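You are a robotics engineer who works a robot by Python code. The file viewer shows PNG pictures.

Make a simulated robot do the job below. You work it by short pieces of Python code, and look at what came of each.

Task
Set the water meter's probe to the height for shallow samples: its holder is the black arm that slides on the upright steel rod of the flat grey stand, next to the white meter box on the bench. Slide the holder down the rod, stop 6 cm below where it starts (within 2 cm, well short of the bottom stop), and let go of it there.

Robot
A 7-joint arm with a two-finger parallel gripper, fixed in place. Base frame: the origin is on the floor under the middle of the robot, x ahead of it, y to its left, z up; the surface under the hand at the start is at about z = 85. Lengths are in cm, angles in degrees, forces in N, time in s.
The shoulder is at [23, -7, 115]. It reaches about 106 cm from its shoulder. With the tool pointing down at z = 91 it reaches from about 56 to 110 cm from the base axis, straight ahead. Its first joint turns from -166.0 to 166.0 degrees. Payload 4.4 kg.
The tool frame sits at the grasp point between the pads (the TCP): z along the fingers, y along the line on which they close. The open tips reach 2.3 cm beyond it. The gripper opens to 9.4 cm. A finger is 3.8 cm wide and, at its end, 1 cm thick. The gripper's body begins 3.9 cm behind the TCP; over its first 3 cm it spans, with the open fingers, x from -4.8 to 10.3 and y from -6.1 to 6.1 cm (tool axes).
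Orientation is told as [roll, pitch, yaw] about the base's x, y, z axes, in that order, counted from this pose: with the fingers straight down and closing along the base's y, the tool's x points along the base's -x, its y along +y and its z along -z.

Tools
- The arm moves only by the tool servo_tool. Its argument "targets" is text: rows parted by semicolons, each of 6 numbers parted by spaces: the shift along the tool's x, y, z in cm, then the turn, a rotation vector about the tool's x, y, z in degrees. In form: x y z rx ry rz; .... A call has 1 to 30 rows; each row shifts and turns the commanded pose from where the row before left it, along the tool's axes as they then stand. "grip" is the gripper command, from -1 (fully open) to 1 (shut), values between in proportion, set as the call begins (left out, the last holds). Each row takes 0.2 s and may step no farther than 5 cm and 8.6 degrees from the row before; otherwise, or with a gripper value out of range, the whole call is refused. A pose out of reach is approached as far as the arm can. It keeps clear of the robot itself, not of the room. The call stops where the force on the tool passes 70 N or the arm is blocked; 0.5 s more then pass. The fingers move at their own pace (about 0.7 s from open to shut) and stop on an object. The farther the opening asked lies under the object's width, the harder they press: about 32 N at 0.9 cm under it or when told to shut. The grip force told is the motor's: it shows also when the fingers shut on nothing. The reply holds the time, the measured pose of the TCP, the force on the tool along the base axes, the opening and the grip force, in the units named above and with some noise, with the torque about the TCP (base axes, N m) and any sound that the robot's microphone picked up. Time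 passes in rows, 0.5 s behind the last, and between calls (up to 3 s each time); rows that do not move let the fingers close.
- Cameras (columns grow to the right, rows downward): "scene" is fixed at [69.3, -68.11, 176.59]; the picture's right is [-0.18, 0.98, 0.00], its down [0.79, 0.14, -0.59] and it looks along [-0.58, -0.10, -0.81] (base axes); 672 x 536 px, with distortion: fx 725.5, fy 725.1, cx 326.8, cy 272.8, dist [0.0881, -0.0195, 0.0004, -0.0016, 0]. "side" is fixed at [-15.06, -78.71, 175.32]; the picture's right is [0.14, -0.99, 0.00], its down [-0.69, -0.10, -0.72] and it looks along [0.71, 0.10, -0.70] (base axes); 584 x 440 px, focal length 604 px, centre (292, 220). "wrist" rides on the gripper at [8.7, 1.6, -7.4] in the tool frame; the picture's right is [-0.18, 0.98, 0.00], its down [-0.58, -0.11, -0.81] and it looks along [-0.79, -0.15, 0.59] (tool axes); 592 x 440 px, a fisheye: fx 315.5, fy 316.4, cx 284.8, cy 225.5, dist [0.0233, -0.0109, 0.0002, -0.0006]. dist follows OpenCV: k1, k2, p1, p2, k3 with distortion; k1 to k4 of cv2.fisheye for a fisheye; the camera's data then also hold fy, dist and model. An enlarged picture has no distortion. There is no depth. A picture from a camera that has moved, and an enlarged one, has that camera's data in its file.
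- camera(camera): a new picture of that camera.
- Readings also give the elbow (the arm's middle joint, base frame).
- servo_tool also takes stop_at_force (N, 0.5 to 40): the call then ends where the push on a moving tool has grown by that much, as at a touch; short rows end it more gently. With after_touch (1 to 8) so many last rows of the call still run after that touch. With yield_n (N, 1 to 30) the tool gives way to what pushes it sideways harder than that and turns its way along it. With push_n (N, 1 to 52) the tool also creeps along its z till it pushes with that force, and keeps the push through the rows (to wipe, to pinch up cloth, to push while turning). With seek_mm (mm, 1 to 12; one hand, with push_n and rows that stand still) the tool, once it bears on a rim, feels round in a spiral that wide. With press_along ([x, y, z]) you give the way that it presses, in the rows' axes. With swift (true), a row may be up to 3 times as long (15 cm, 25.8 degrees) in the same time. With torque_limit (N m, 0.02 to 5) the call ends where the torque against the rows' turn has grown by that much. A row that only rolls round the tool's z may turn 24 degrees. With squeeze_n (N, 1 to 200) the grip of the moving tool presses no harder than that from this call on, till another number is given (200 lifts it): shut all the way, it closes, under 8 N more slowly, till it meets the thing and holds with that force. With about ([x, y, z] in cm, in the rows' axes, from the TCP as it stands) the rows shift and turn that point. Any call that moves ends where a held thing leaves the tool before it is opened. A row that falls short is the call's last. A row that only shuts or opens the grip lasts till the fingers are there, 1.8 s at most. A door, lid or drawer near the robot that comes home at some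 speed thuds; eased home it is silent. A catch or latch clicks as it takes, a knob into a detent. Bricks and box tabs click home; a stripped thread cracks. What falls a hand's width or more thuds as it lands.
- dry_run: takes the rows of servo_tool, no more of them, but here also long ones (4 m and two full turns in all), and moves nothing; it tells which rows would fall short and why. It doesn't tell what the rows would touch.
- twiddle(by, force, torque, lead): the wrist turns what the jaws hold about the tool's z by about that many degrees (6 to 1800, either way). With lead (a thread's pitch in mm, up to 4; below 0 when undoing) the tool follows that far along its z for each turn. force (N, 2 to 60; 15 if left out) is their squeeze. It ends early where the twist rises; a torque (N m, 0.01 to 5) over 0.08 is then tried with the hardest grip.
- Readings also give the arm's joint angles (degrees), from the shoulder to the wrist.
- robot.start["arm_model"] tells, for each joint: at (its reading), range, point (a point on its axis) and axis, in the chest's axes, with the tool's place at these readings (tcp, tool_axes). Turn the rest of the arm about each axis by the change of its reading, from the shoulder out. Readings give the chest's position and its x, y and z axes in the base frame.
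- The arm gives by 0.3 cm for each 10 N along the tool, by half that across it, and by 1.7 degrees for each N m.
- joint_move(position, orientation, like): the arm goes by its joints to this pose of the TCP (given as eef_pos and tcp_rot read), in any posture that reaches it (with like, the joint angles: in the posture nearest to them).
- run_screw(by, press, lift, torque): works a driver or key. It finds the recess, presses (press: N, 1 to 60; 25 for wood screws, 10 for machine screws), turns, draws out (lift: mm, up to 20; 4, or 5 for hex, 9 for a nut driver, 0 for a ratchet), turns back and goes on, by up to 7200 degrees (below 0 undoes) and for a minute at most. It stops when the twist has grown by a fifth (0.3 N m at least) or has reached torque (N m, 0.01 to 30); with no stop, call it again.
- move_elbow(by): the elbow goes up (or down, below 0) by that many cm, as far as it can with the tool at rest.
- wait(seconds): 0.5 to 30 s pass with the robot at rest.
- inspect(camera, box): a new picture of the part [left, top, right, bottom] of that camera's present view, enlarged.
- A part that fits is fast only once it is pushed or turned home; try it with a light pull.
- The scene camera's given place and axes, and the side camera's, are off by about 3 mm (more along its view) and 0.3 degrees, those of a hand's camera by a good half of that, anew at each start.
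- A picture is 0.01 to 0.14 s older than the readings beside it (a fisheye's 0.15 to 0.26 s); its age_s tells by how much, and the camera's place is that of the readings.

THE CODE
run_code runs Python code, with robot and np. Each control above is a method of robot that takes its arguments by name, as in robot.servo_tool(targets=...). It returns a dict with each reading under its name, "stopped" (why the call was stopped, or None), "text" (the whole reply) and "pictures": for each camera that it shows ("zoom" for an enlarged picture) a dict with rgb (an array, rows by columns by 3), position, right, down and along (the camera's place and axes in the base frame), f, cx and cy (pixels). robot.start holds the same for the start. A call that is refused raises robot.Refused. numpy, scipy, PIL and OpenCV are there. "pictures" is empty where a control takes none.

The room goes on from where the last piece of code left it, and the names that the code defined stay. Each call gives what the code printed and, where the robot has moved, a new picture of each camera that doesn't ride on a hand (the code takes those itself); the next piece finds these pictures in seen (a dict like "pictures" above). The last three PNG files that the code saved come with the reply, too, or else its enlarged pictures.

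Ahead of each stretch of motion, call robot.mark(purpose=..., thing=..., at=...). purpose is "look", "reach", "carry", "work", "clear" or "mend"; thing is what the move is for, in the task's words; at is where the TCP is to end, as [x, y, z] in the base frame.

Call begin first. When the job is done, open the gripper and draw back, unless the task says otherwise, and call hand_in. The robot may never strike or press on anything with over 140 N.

Request:
begin()

```text
The code runs in /workdir/runs/start0.
time_s: 0.0
eef_pos: [17.81, -59.58, 129.18]
tcp_rot: [0.0, 0.1, -0.1]
ft_force: [-0.3, -0.7, -0.5]
ft_torque: [-0.03, 0.03, -0.03]
gripper_width: 9.39
grip_force: 0.1
joint angles: [95.7, 11.3, 0.0, 102.7, 0.0, 65.9, -95.7]
elbow: [22.01, -20.25, 159.73]
chest position: [23.0, -0.02, 114.98]
chest axes: [[1.0, 0.0, -0.0007], [0.0, 1.0, 0.0009], [0.0007, -0.0009, 1.0]]
at 0 s; pictures: scene, side
```

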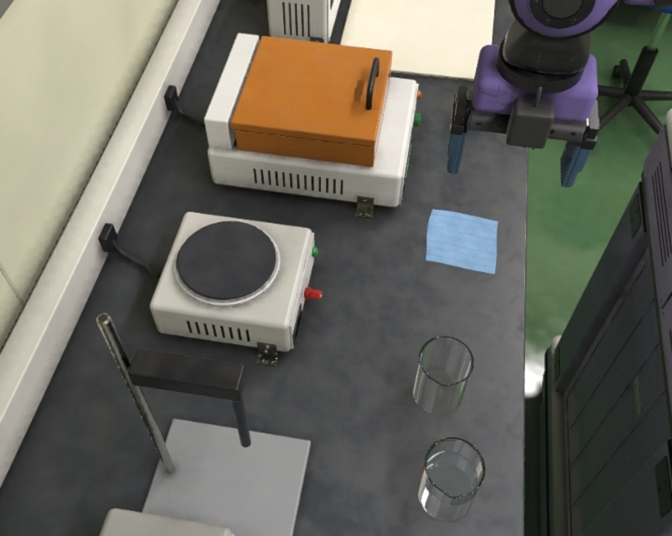

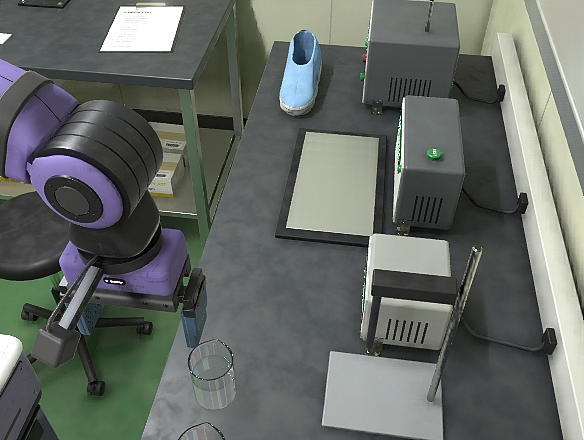

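```python
print(robot.start.keys())
print(robot.start["arm_model"])
for k,v in robot.start["pictures"].items():
    print(k,{a:b for a,b in v.items() if a!='rgb'})
z1=robot.inspect(camera="scene",box=[70,290,330,500])
z2=robot.inspect(camera="side",box=[310,220,520,440])
w=robot.camera(camera="wrist")
print(w['text'])
from PIL import Image
Image.fromarray(z1['pictures']['zoom']['rgb']).save('z1.png')
Image.fromarray(z2['pictures']['zoom']['rgb']).save('z2.png')
Image.fromarray(w['pictures']['wrist']['rgb']).save('w.png')
for z in (z1,z2):
    print({a:b for a,b in z['pictures']['zoom'].items() if a!='rgb'}, z['pictures']['zoom']['rgb'].shape)
print({a:b for a,b in w['pictures']['wrist'].items() if a!='rgb'})
```

```text
dict_keys(['stopped', 'text', 'time_s', 'eef_pos', 'tcp_rot', 'ft_force', 'ft_torque', 'gripper_width', 'grip_force', 'joint angles', 'elbow', 'chest position', 'chest axes', 'pictures', 'arm_model'])
{'at': [95.74, 11.32, -0.01, 102.71, -0.02, 65.92, -95.75], 'range': [[-164.0, 164.0], [-84.0, 118.0], [-147.0, 147.0], [2.0, 147.0], [-164.0, 164.0], [-115.0, 115.0], [-172.0, 172.0]], 'point': [[-0.07, -6.91, -15.95], [-0.09, -6.89, 0.05], [-0.37, -9.61, 13.78], [-1.45, -20.04, 44.97], [-2.83, -33.77, 43.42], [-5.4, -59.34, 31.99], [-5.4, -59.35, 24.99]], 'axis': [[0.0007, -0.0009, -1.0], [0.995, -0.1001, 0.0008], [-0.0204, -0.1944, 0.9807], [0.995, -0.1003, 0.0008], [-0.0914, -0.9091, -0.4064], [0.995, -0.1002, 0.0004], [0.0002, -0.0018, -1.0]], 'slides': [False, False, False, False, False, False, False], 'tcp': [-5.39, -59.37, 14.29], 'tool_axes': [[-1.0, 0.0, -0.0002], [0.0, 1.0, -0.0018], [0.0002, -0.0018, -1.0]]}
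scene {'position': array([ 69.3 , -68.11, 176.59]), 'right': array([-0.1754,  0.9845,  0.    ]), 'down': array([ 0.7935,  0.1413, -0.5919]), 'along': array([-0.5827, -0.1038, -0.806 ]), 'f': 725.5, 'cx': 326.8, 'cy': 272.8, 'fy': 725.1, 'dist': array([ 0.0881, -0.0195,  0.0004, -0.0016,  0.    ]), 'model': 'radial', 'age_s': 0.054}
wrist {'position': array([  9.04, -57.94, 136.53]), 'right': array([1.835e-01, 9.830e-01, 2.000e-04]), 'down': array([ 0.5834, -0.1091,  0.8048]), 'along': array([ 0.7912, -0.1477, -0.5935]), 'f': 315.5, 'cx': 284.8, 'cy': 225.5, 'fy': 316.4, 'dist': array([ 0.0233, -0.0109,  0.0002, -0.0006]), 'model': 'fisheye', 'age_s': 0.194}
side {'position': array([-15.06, -78.71, 175.32]), 'right': array([ 0.1394, -0.9902,  0.    ]), 'down': array([-0.691 , -0.0973, -0.7163]), 'along': array([ 0.7093,  0.0999, -0.6978]), 'f': 604.4, 'cx': 292.0, 'cy': 220.0, 'age_s': 0.056}
taken
{'position': array([ 69.3 , -68.11, 176.59]), 'right': array([-0.1754,  0.9845,  0.    ]), 'down': array([ 0.7935,  0.1413, -0.5919]), 'along': array([-0.5827, -0.1038, -0.806 ]), 'f': 1872.1, 'cx': 659.0, 'cy': -43.9, 'age_s': 0.054} (538, 672, 3)
{'position': array([-15.06, -78.71, 175.32]), 'right': array([ 0.1394, -0.9902,  0.    ]), 'down': array([-0.691 , -0.0973, -0.7163]), 'along': array([ 0.7093,  0.0999, -0.6978]), 'f': 1208.9, 'cx': 46.0, 'cy': 0.0, 'age_s': 0.056} (440, 584, 3)
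{'position': array([  9.04, -57.94, 136.53]), 'right': array([1.835e-01, 9.830e-01, 2.000e-04]), 'down': array([ 0.5834, -0.1091,  0.8048]), 'along': array([ 0.7912, -0.1477, -0.5935]), 'f': 315.5, 'cx': 284.8, 'cy': 225.5, 'fy': 316.4, 'dist': array([ 0.0233, -0.0109,  0.0002, -0.0006]), 'model': 'fisheye', 'age_s': 0.194}
at 0 s; pictures: z1.png, z2.png, w.png
```

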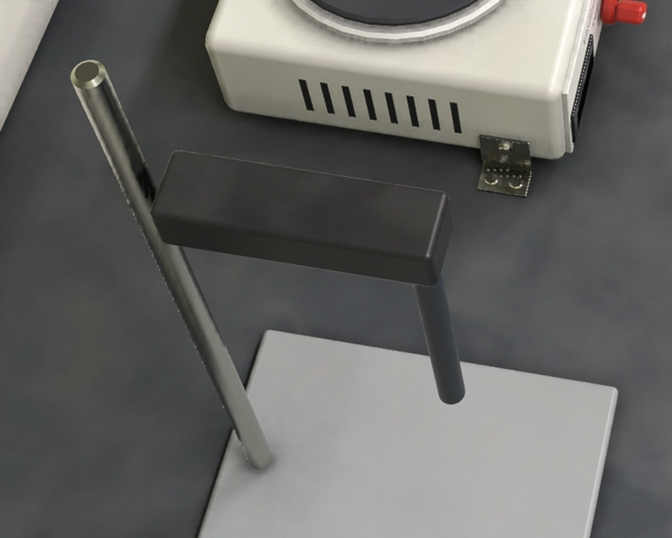

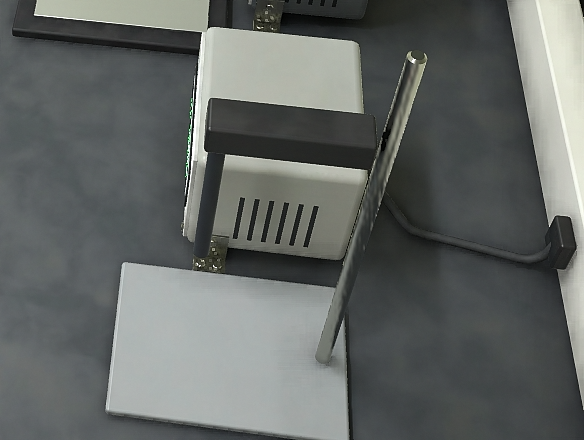

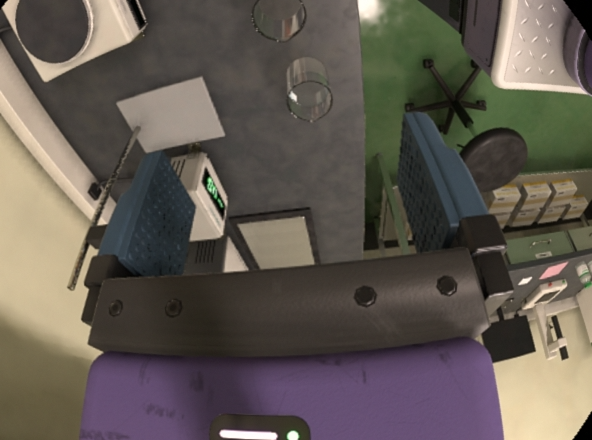

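```python
def ray(c,u,v):
    d=c['along']+c['right']*(u-c['cx'])/c['f']+c['down']*(v-c['cy'])/c.get('fy',c['f'])
    return c['position'],d/np.linalg.norm(d)
def tri(*rs):
    A=np.zeros((3,3));b=np.zeros(3)
    for p,d in rs:
        M=np.eye(3)-np.outer(d,d);A+=M;b+=M@p
    X=np.linalg.solve(A,b)
    return X,[round(float(np.linalg.norm(np.cross(X-p,d))),2) for p,d in rs]
def proj(c,X):
    r=np.array(X)-c['position'];z=r@c['along']
    return np.array([c['cx']+c['f']*(r@c['right'])/z,c['cy']+c.get('fy',c['f'])*(r@c['down'])/z])
c1=z1['pictures']['zoom'];c2=z2['pictures']['zoom']
for n,a,b in [('rodtop',(87,70),(416,56)),('A',(174,151),(375,148)),('B',(447,192),(205,131)),('C',(430,260),(209,98)),('D',(153,212),(375,114)),('tip',(452,398),(201,253)),('rodbase',(260,460),(323,358)),('plate',(267,330),(349,441)),('plate2',(618,387),(106,411))]:
    print(n,*tri(ray(c1,*a),ray(c2,*b)))
za=robot.inspect(camera="scene",box=[110,325,260,445])
zb=robot.inspect(camera="side",box=[360,240,490,338])
Image.fromarray(za['pictures']['zoom']['rgb']).save('z1.png')
Image.fromarray(zb['pictures']['zoom']['rgb']).save('z2.png')
```

```text
rodtop [ 37.88093971 -93.98339526 121.5697369 ] [0.0, 0.0]
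A [ 36.56908727 -92.86700752 114.12699543] [0.02, 0.02]
B [ 36.46889829 -82.02473732 114.135051  ] [0.09, 0.09]
C [ 39.35374772 -82.05996579 114.11949292] [0.01, 0.01]
D [ 39.30413052 -92.8590634  114.27090661] [0.11, 0.11]
tip [ 38.06120153 -83.02095919  98.01676363] [0.01, 0.01]
rodbase [ 37.96578594 -94.12234101  85.41266823] [0.02, 0.02]
plate [ 31.07238617 -95.92075985  85.41221643] [0.02, 0.02]
plate2 [ 30.93681946 -77.0593893   85.36940251] [0.04, 0.04]
at 0 s; pictures: z1.png, z2.png
```

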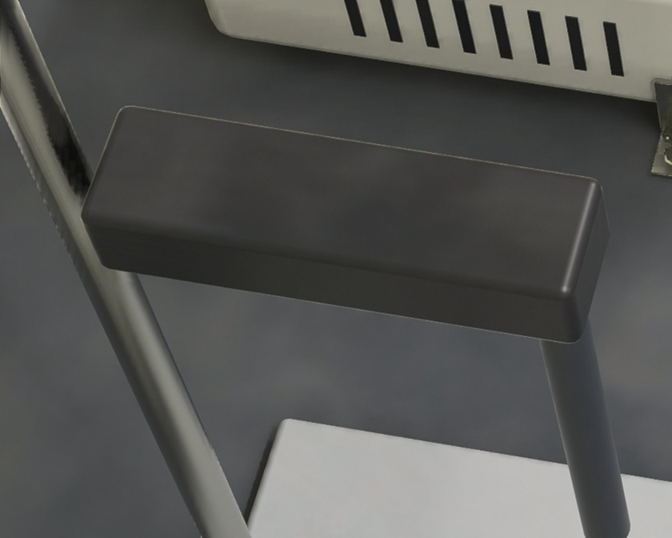

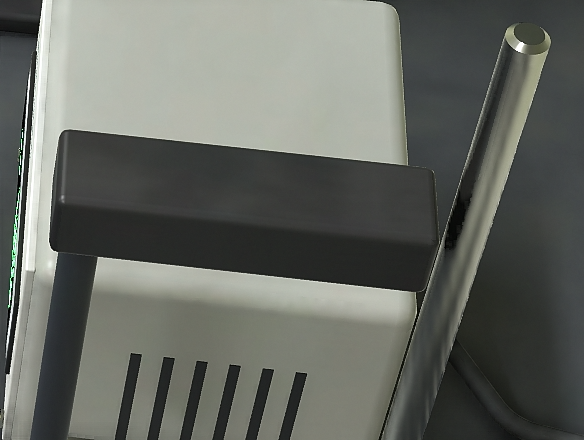

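```python
from scipy.spatial.transform import Rotation as Ro, Slerp
ca=za['pictures']['zoom'];cb=zb['pictures']['zoom']
def onplane(c,u,v,ax,val):
    p,d=ray(c,u,v);return p+d*(val-p[ax])/d[ax]
print(onplane(ca,340,305,0,39.4),onplane(cb,240,271,0,36.45))
print(onplane(ca,360,141,2,114.15),onplane(cb,250,148,2,114.15))
R00=np.diag([-1.,1,-1])
def Rof(rpy): return Ro.from_euler('xyz',rpy,degrees=True).as_matrix()@R00
def rows(p,R,wps):
    out=[]
    for q,Q in wps:
        d=R.T@(q-p); r=Ro.from_matrix(R.T@Q).as_rotvec(degrees=True)
        out.append(' '.join('%.4f'%x for x in [*d,*r])); p,R=q,Q
        assert np.linalg.norm(d)<=5 and np.linalg.norm(r)<=8.6,(d,r)
    return '; '.join(out)
t=np.radians(15)
zt=np.array([0,-np.sin(t),-np.cos(t)]);yt=np.array([1.,0,0]);xt=np.cross(yt,zt)
Rg=np.c_[xt,yt,zt]
G=np.array([37.93,-87.3,113.2])
Pre=G-zt*6.5
p0=np.array(robot.start['eef_pos']);R0=Rof(robot.start['tcp_rot'])
N=18
sl=Slerp([0,1],Ro.from_matrix([R0,Rg]))
C=Pre-zt*9
wps=[]
for i in range(1,N+1):
    u=i/N;s=u*u*(3-2*u)
    q=(1-s)**2*p0+2*s*(1-s)*C+s*s*Pre
    wps.append((q,sl(s).as_matrix()))
    print(np.round(q,1))
T1=rows(p0,R0,wps)
print(robot.dry_run(targets=T1+'; 0 0 6.5 0 0 0; '+' '.join('%.3f'%x for x in Rg.T@np.array([0,0,-6]))+' 0 0 0')['text'])
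```

```text
[ 39.4        -87.41009017 111.98720868] [ 36.45       -87.64279187 112.03044014]
[ 36.49163723 -87.4751035  114.15      ] [ 39.41024087 -87.65094304 114.15      ]
[ 18.2 -60.  129.2]
[ 19.2 -61.2 129.1]
[ 20.7 -63.  129. ]
[ 22.6 -65.2 128.8]
[ 24.7 -67.8 128.5]
[ 26.9 -70.4 128.1]
[ 29.1 -73.1 127.6]
[ 31.1 -75.6 127. ]
[ 32.9 -77.9 126.3]
[ 34.4 -80.  125.4]
[ 35.7 -81.6 124.5]
[ 36.6 -83.  123.5]
[ 37.2 -84.  122.5]
[ 37.6 -84.7 121.6]
[ 37.8 -85.2 120.7]
[ 37.9 -85.4 120.1]
[ 37.9 -85.6 119.6]
[ 37.9 -85.6 119.5]
every row is in reach
at 0 s; pictures: scene, side
```

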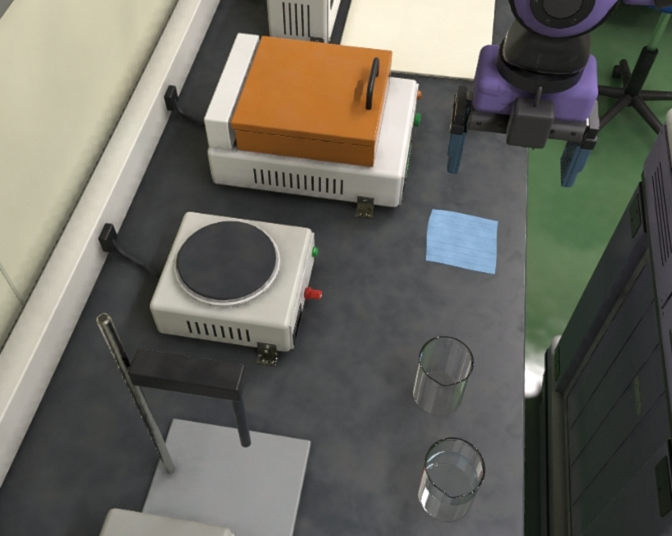

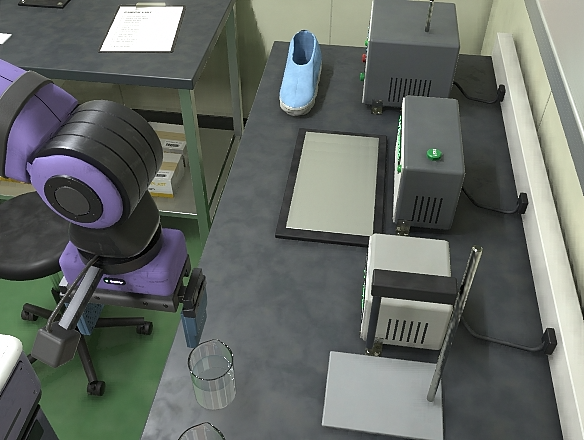

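```python
robot.mark(purpose="reach",thing="the probe's black holder arm",at=[float(x) for x in G])
r=robot.servo_tool(targets=T1,grip=-0.45)
print(r['text'])
w=robot.camera(camera="wrist")
Image.fromarray(w['pictures']['wrist']['rgb']).save('w.png')
```

```text
time_s: 4.6
eef_pos: [38.08, -85.55, 119.44]
tcp_rot: [-0.1, -14.8, -89.7]
ft_force: [-0.5, -1.0, 0.2]
ft_torque: [0.0, 0.02, -0.02]
gripper_width: 6.78
grip_force: 0.2
joint angles: [69.8, 43.7, -16.6, 66.1, 10.8, 56.9, 4.4]
elbow: [34.02, -40.42, 146.06]
joints allow a turn about the tool's z of: [190.0, -200.0]
chest position: [23.02, -0.07, 114.98]
chest axes: [[1.0, 0.0, -0.001], [0.0, 1.0, 0.0014], [0.001, -0.0014, 1.0]]
at 5 s; pictures: scene, side, w.png
```

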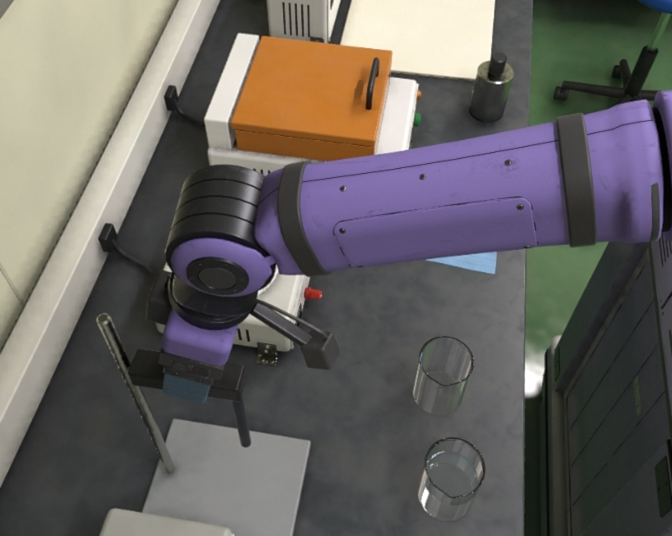

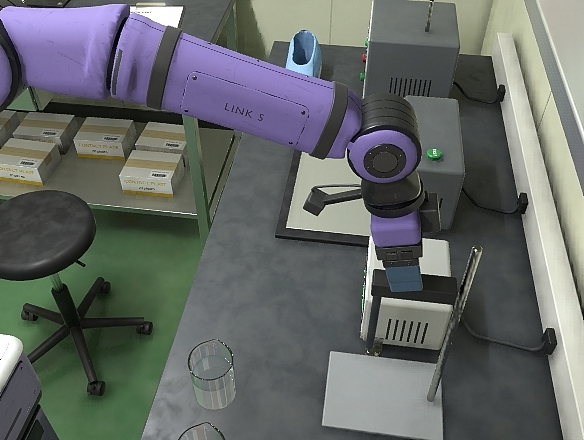

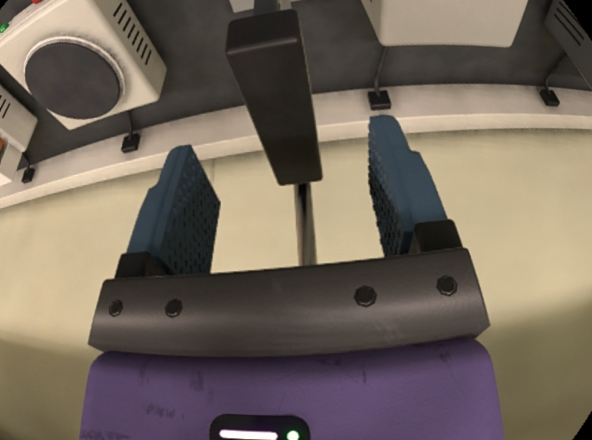

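```python
import cv2
cw=w['pictures']['wrist']
def fray(c,u,v):
    K=np.array([[c['f'],0,c['cx']],[0,c['fy'],c['cy']],[0,0,1]])
    x,y=cv2.fisheye.undistortPoints(np.array([[[u,v]]],float),K,np.array(c['dist']))[0,0]
    d=c['along']+x*c['right']+y*c['down'];return c['position'],d/np.linalg.norm(d)
for uv in [(227,54),(302,38),(278,184),(323,180)]:
    p,d=fray(cw,*uv);print(p+d*(114.15-p[2])/d[2])
zc=robot.inspect(camera="scene",box=[90,230,330,422])
zd=robot.inspect(camera="side",box=[320,165,510,308])
Image.fromarray(zc['pictures']['zoom']['rgb']).save('z1.png')
Image.fromarray(zd['pictures']['zoom']['rgb']).save('z2.png')
```

```text
[ 36.52245492 -82.59351173 114.15      ]
[ 39.50886286 -82.49806719 114.15      ]
[ 36.42060626 -93.56288551 114.15      ]
[ 39.45550797 -93.76653957 114.15      ]
at 5 s; pictures: z1.png, z2.png
```

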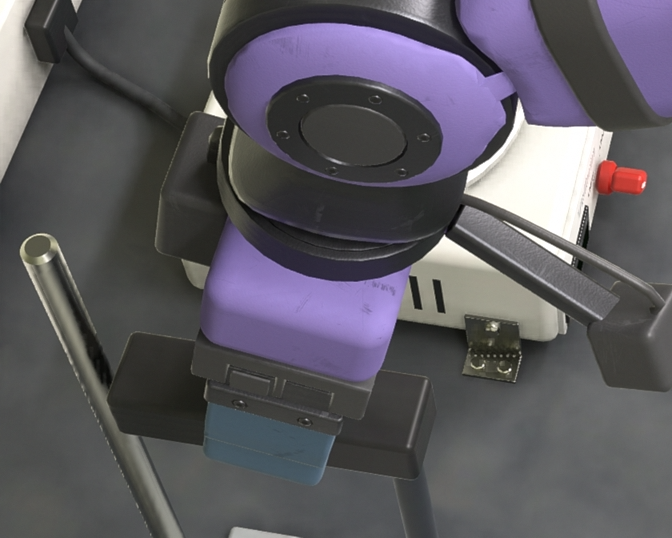

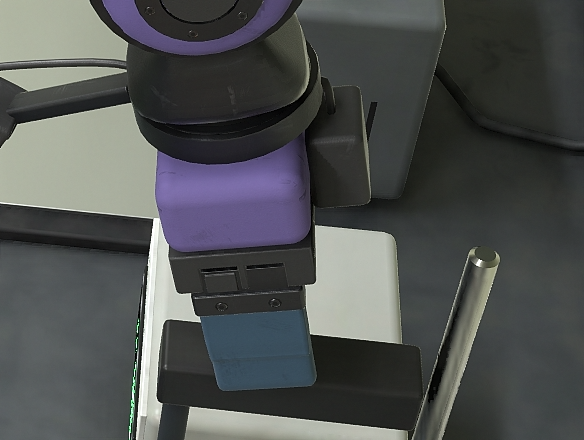

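```python
G=np.array([37.97,-87.3,113.2])
p=np.array(r['eef_pos']);R=Rof(r['tcp_rot'])
wps=[(p+(G-p)*s,R) for s in (0.12,0.36,0.64,0.88,1.0)]
r=robot.servo_tool(targets=rows(p,R,wps))
print(r['text'])
if r['stopped'] is None and np.linalg.norm(r['ft_force'])<4:
    r=robot.servo_tool(targets="0 0 0 0 0 0",grip=1)
    print(r['text'])
w=robot.camera(camera="wrist")
Image.fromarray(w['pictures']['wrist']['rgb']).save('w.png')
zc=robot.inspect(camera="scene",box=[70,290,330,500])
zd=robot.inspect(camera="side",box=[310,220,520,440])
Image.fromarray(zc['pictures']['zoom']['rgb']).save('z1.png')
Image.fromarray(zd['pictures']['zoom']['rgb']).save('z2.png')
```

```text
time_s: 6.0
eef_pos: [37.72, -87.26, 113.23]
tcp_rot: [-0.1, -14.6, -89.7]
ft_force: [0.2, -0.5, 0.1]
ft_torque: [0.02, 0.01, 0.0]
gripper_width: 6.78
grip_force: 0.0
joint angles: [70.9, 48.7, -15.8, 65.8, 11.8, 52.3, 3.6]
elbow: [34.14, -42.88, 142.58]
joints allow a turn about the tool's z of: [190.0, -210.0]
chest position: [23.21, -0.18, 114.91]
chest axes: [[1.0, 0.0, -0.001], [0.0, 1.0, 0.0016], [0.001, -0.0016, 1.0]]
time_s: 6.8
eef_pos: [38.06, -87.17, 113.23]
tcp_rot: [0.0, -15.1, -89.9]
ft_force: [6.1, 2.0, -1.0]
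mean force: [3.24, 1.05, 0.2]
ft_torque: [0.01, 0.02, -0.01]
gripper_width: 2.97
grip_force: 32.0
joint angles: [70.6, 48.5, -15.9, 66.2, 11.9, 51.9, 4.0]
elbow: [34.63, -42.79, 143.12]
joints allow a turn about the tool's z of: [190.0, -210.0]
chest position: [23.24, -0.15, 114.9]
chest axes: [[1.0, 0.0002, -0.0012], [-0.0002, 1.0, 0.0014], [0.0012, -0.0014, 1.0]]
at 7 s; pictures: scene, side, w.png, z1.png, z2.png
```

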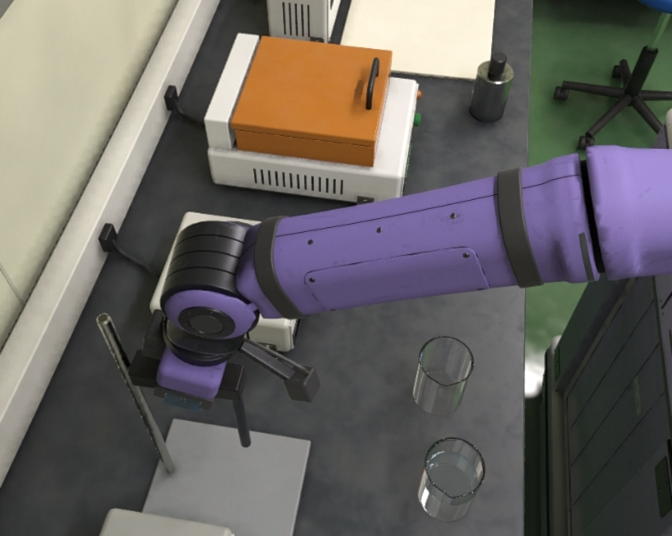

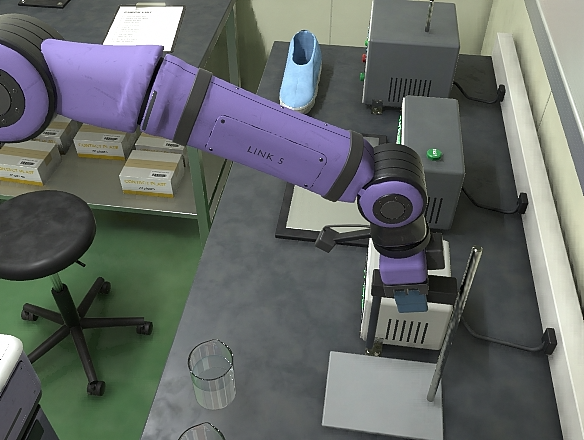

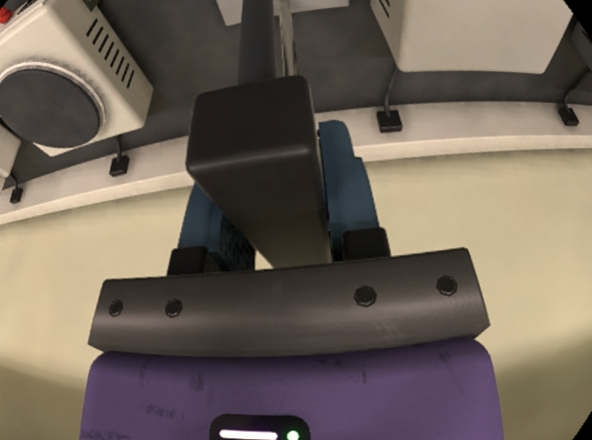

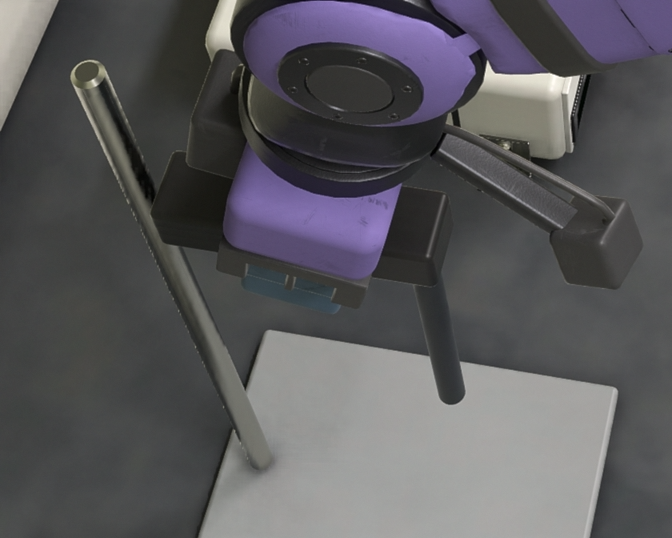

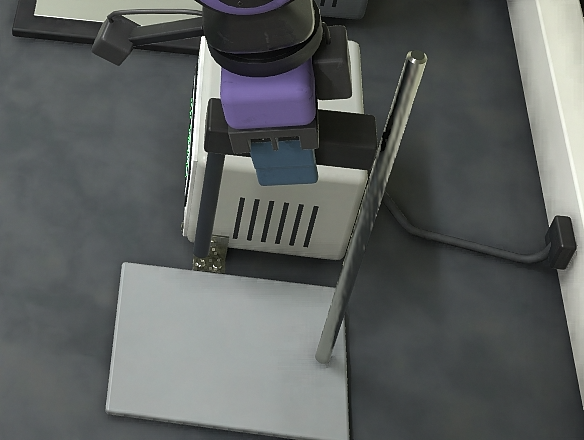

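```python
p=np.array(r['eef_pos']);R=Rof(r['tcp_rot'])
robot.mark(purpose="work",thing="the probe's black holder arm",at=[float(p[0]),float(p[1]),float(p[2]-6)])
wps=[(p+np.array([0.08,0,-d]),R) for d in (0.3,0.8,1.3,1.8,2.3,2.8,3.3,3.8,4.3,4.8,5.3,5.8,6.1)]
r=robot.servo_tool(targets=rows(p,R,wps),stop_at_force=35)
print(r['text'])
zc=robot.inspect(camera="scene",box=[70,290,330,500])
zd=robot.inspect(camera="side",box=[310,220,520,440])
Image.fromarray(zc['pictures']['zoom']['rgb']).save('z1.png')
Image.fromarray(zd['pictures']['zoom']['rgb']).save('z2.png')
for X in ([38.06,-83.02,92.02],[39.35,-82.06,108.12]):
    print(proj(c1,X),proj(c2,X))
```

```text
time_s: 9.8
eef_pos: [37.92, -87.06, 107.25]
tcp_rot: [0.0, -15.2, -90.0]
ft_force: [4.2, 4.2, 1.8]
ft_torque: [0.02, -0.08, -0.11]
gripper_width: 2.97
grip_force: 31.8
joint angles: [70.7, 51.6, -15.2, 68.9, 12.6, 46.0, 3.6]
elbow: [34.82, -44.1, 140.83]
joints allow a turn about the tool's z of: [190.0, -210.0]
chest position: [23.23, -0.16, 114.9]
chest axes: [[1.0, 0.0, -0.0012], [0.0, 1.0, 0.0013], [0.0012, -0.0013, 1.0]]
[463.10318907 449.30797709] [193.95528418 296.36501723]
[444.70473019 329.85274561] [200.77695005 154.23860589]
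at 10 s; pictures: scene, side, z1.png, z2.png
```

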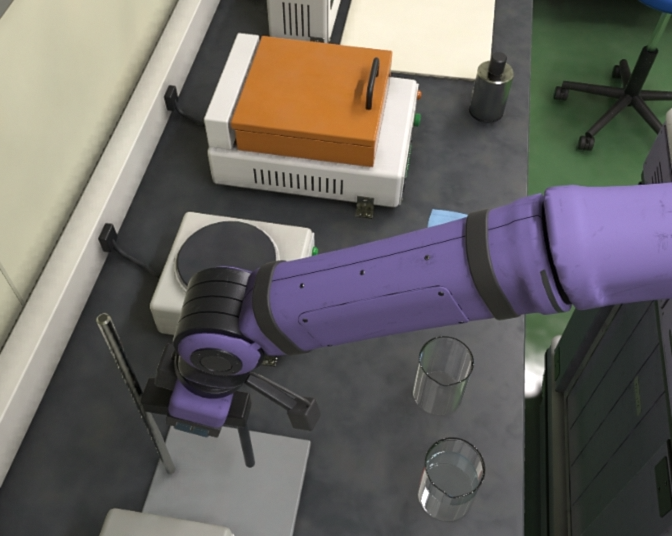

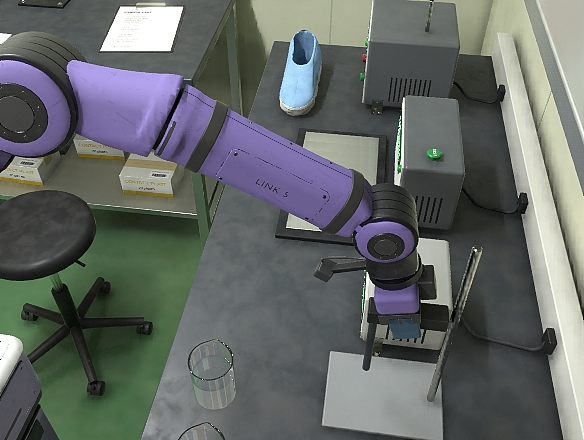

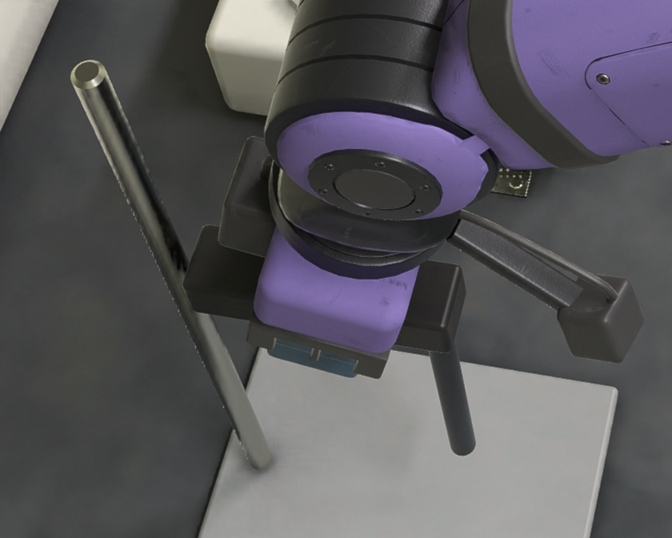

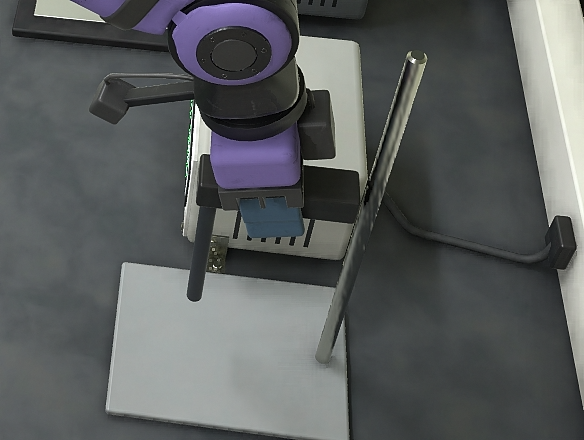

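```python
p=np.array(r['eef_pos']);R=Rof(r['tcp_rot'])
E=p+R@np.array([4,0,-18.])
robot.mark(purpose="clear",thing="the probe's black holder arm",at=[float(x) for x in E])
r=robot.servo_tool(targets="0 0 0 0 0 0; 0 0 0 0 0 0; 0 0 0 0 0 0; 0 0 -1 0 0 0; 0 0 -2.5 0 0 0; 0.3 0 -3.5 0 0 0; 0.9 0 -4 0 0 0; 1.2 0 -3.5 0 0 0; 1.1 0 -2.5 0 0 0; 0.5 0 -1 0 0 0",grip=-1)
print(r['text'])
zc=robot.inspect(camera="scene",box=[70,290,330,500])
zd=robot.inspect(camera="side",box=[310,220,520,440])
Image.fromarray(zc['pictures']['zoom']['rgb']).save('z1.png')
Image.fromarray(zd['pictures']['zoom']['rgb']).save('z2.png')
```

```text
time_s: 13.6
eef_pos: [37.69, -78.63, 123.78]
tcp_rot: [-0.1, -15.2, -90.0]
ft_force: [-0.7, -0.1, 0.3]
ft_torque: [0.04, -0.01, 0.02]
gripper_width: 9.36
grip_force: 0.0
joint angles: [65.8, 33.1, -18.5, 79.5, 9.2, 53.9, 5.4]
elbow: [33.84, -33.55, 152.07]
joints allow a turn about the tool's z of: [190.0, -210.0]
chest position: [23.2, -0.15, 114.91]
chest axes: [[1.0, 0.0, -0.001], [0.0, 1.0, 0.0013], [0.001, -0.0013, 1.0]]
at 14 s; pictures: scene, side, z1.png, z2.png
```

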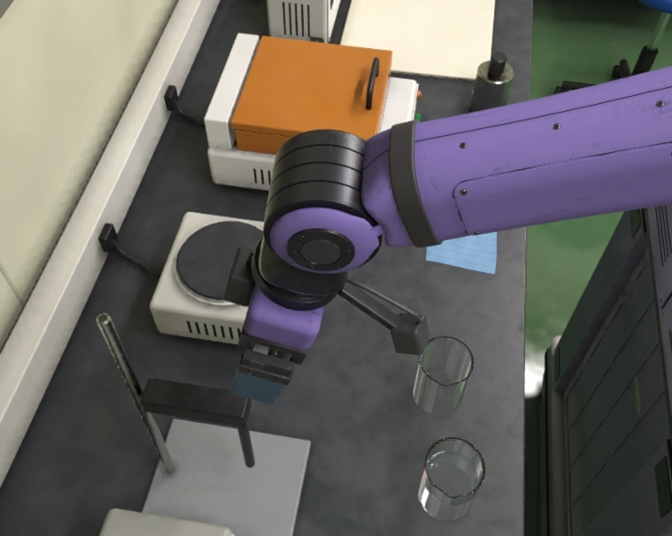

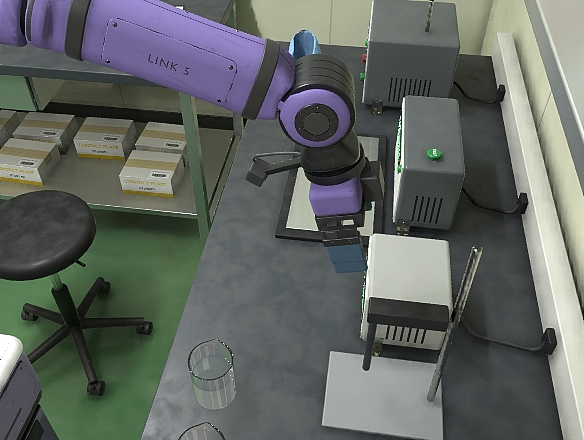

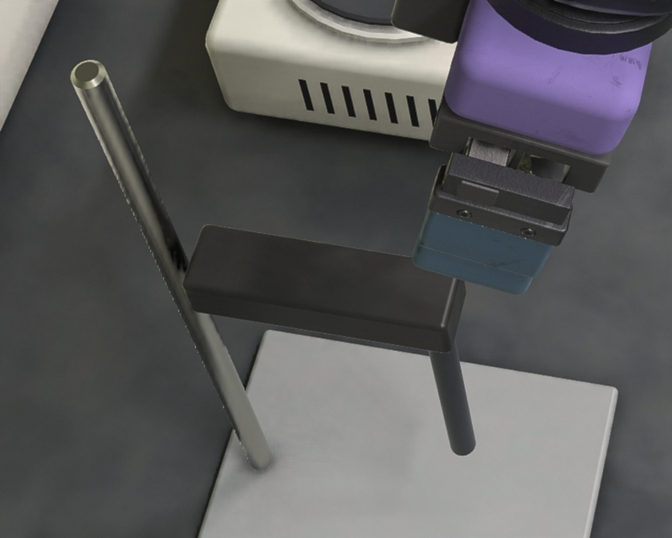

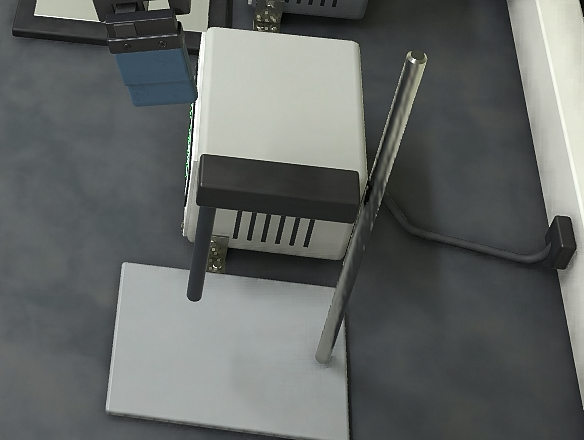

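```python
for n,a,b in [('A',(204,225),(359,204)),('C',(444,329),(201,154)),('D',(184,283),(359,171)),('tip',(463,449),(194,296))]:
    print(n,*tri(ray(zc['pictures']['zoom'],*a),ray(zd['pictures']['zoom'],*b)))
```

```text
A [ 36.5563208  -92.90814909 108.11868489] [0.01, 0.01]
C [ 39.34090621 -82.07743529 108.16317986] [0.01, 0.01]
D [ 39.26617    -92.91459337 108.2526072 ] [0.08, 0.08]
tip [ 38.0657626  -83.0176997   92.06382541] [0.0, 0.0]
at 14 s; pictures: none, as the robot has not moved
```

Request:
hand_in()

```text
Handed in.
```

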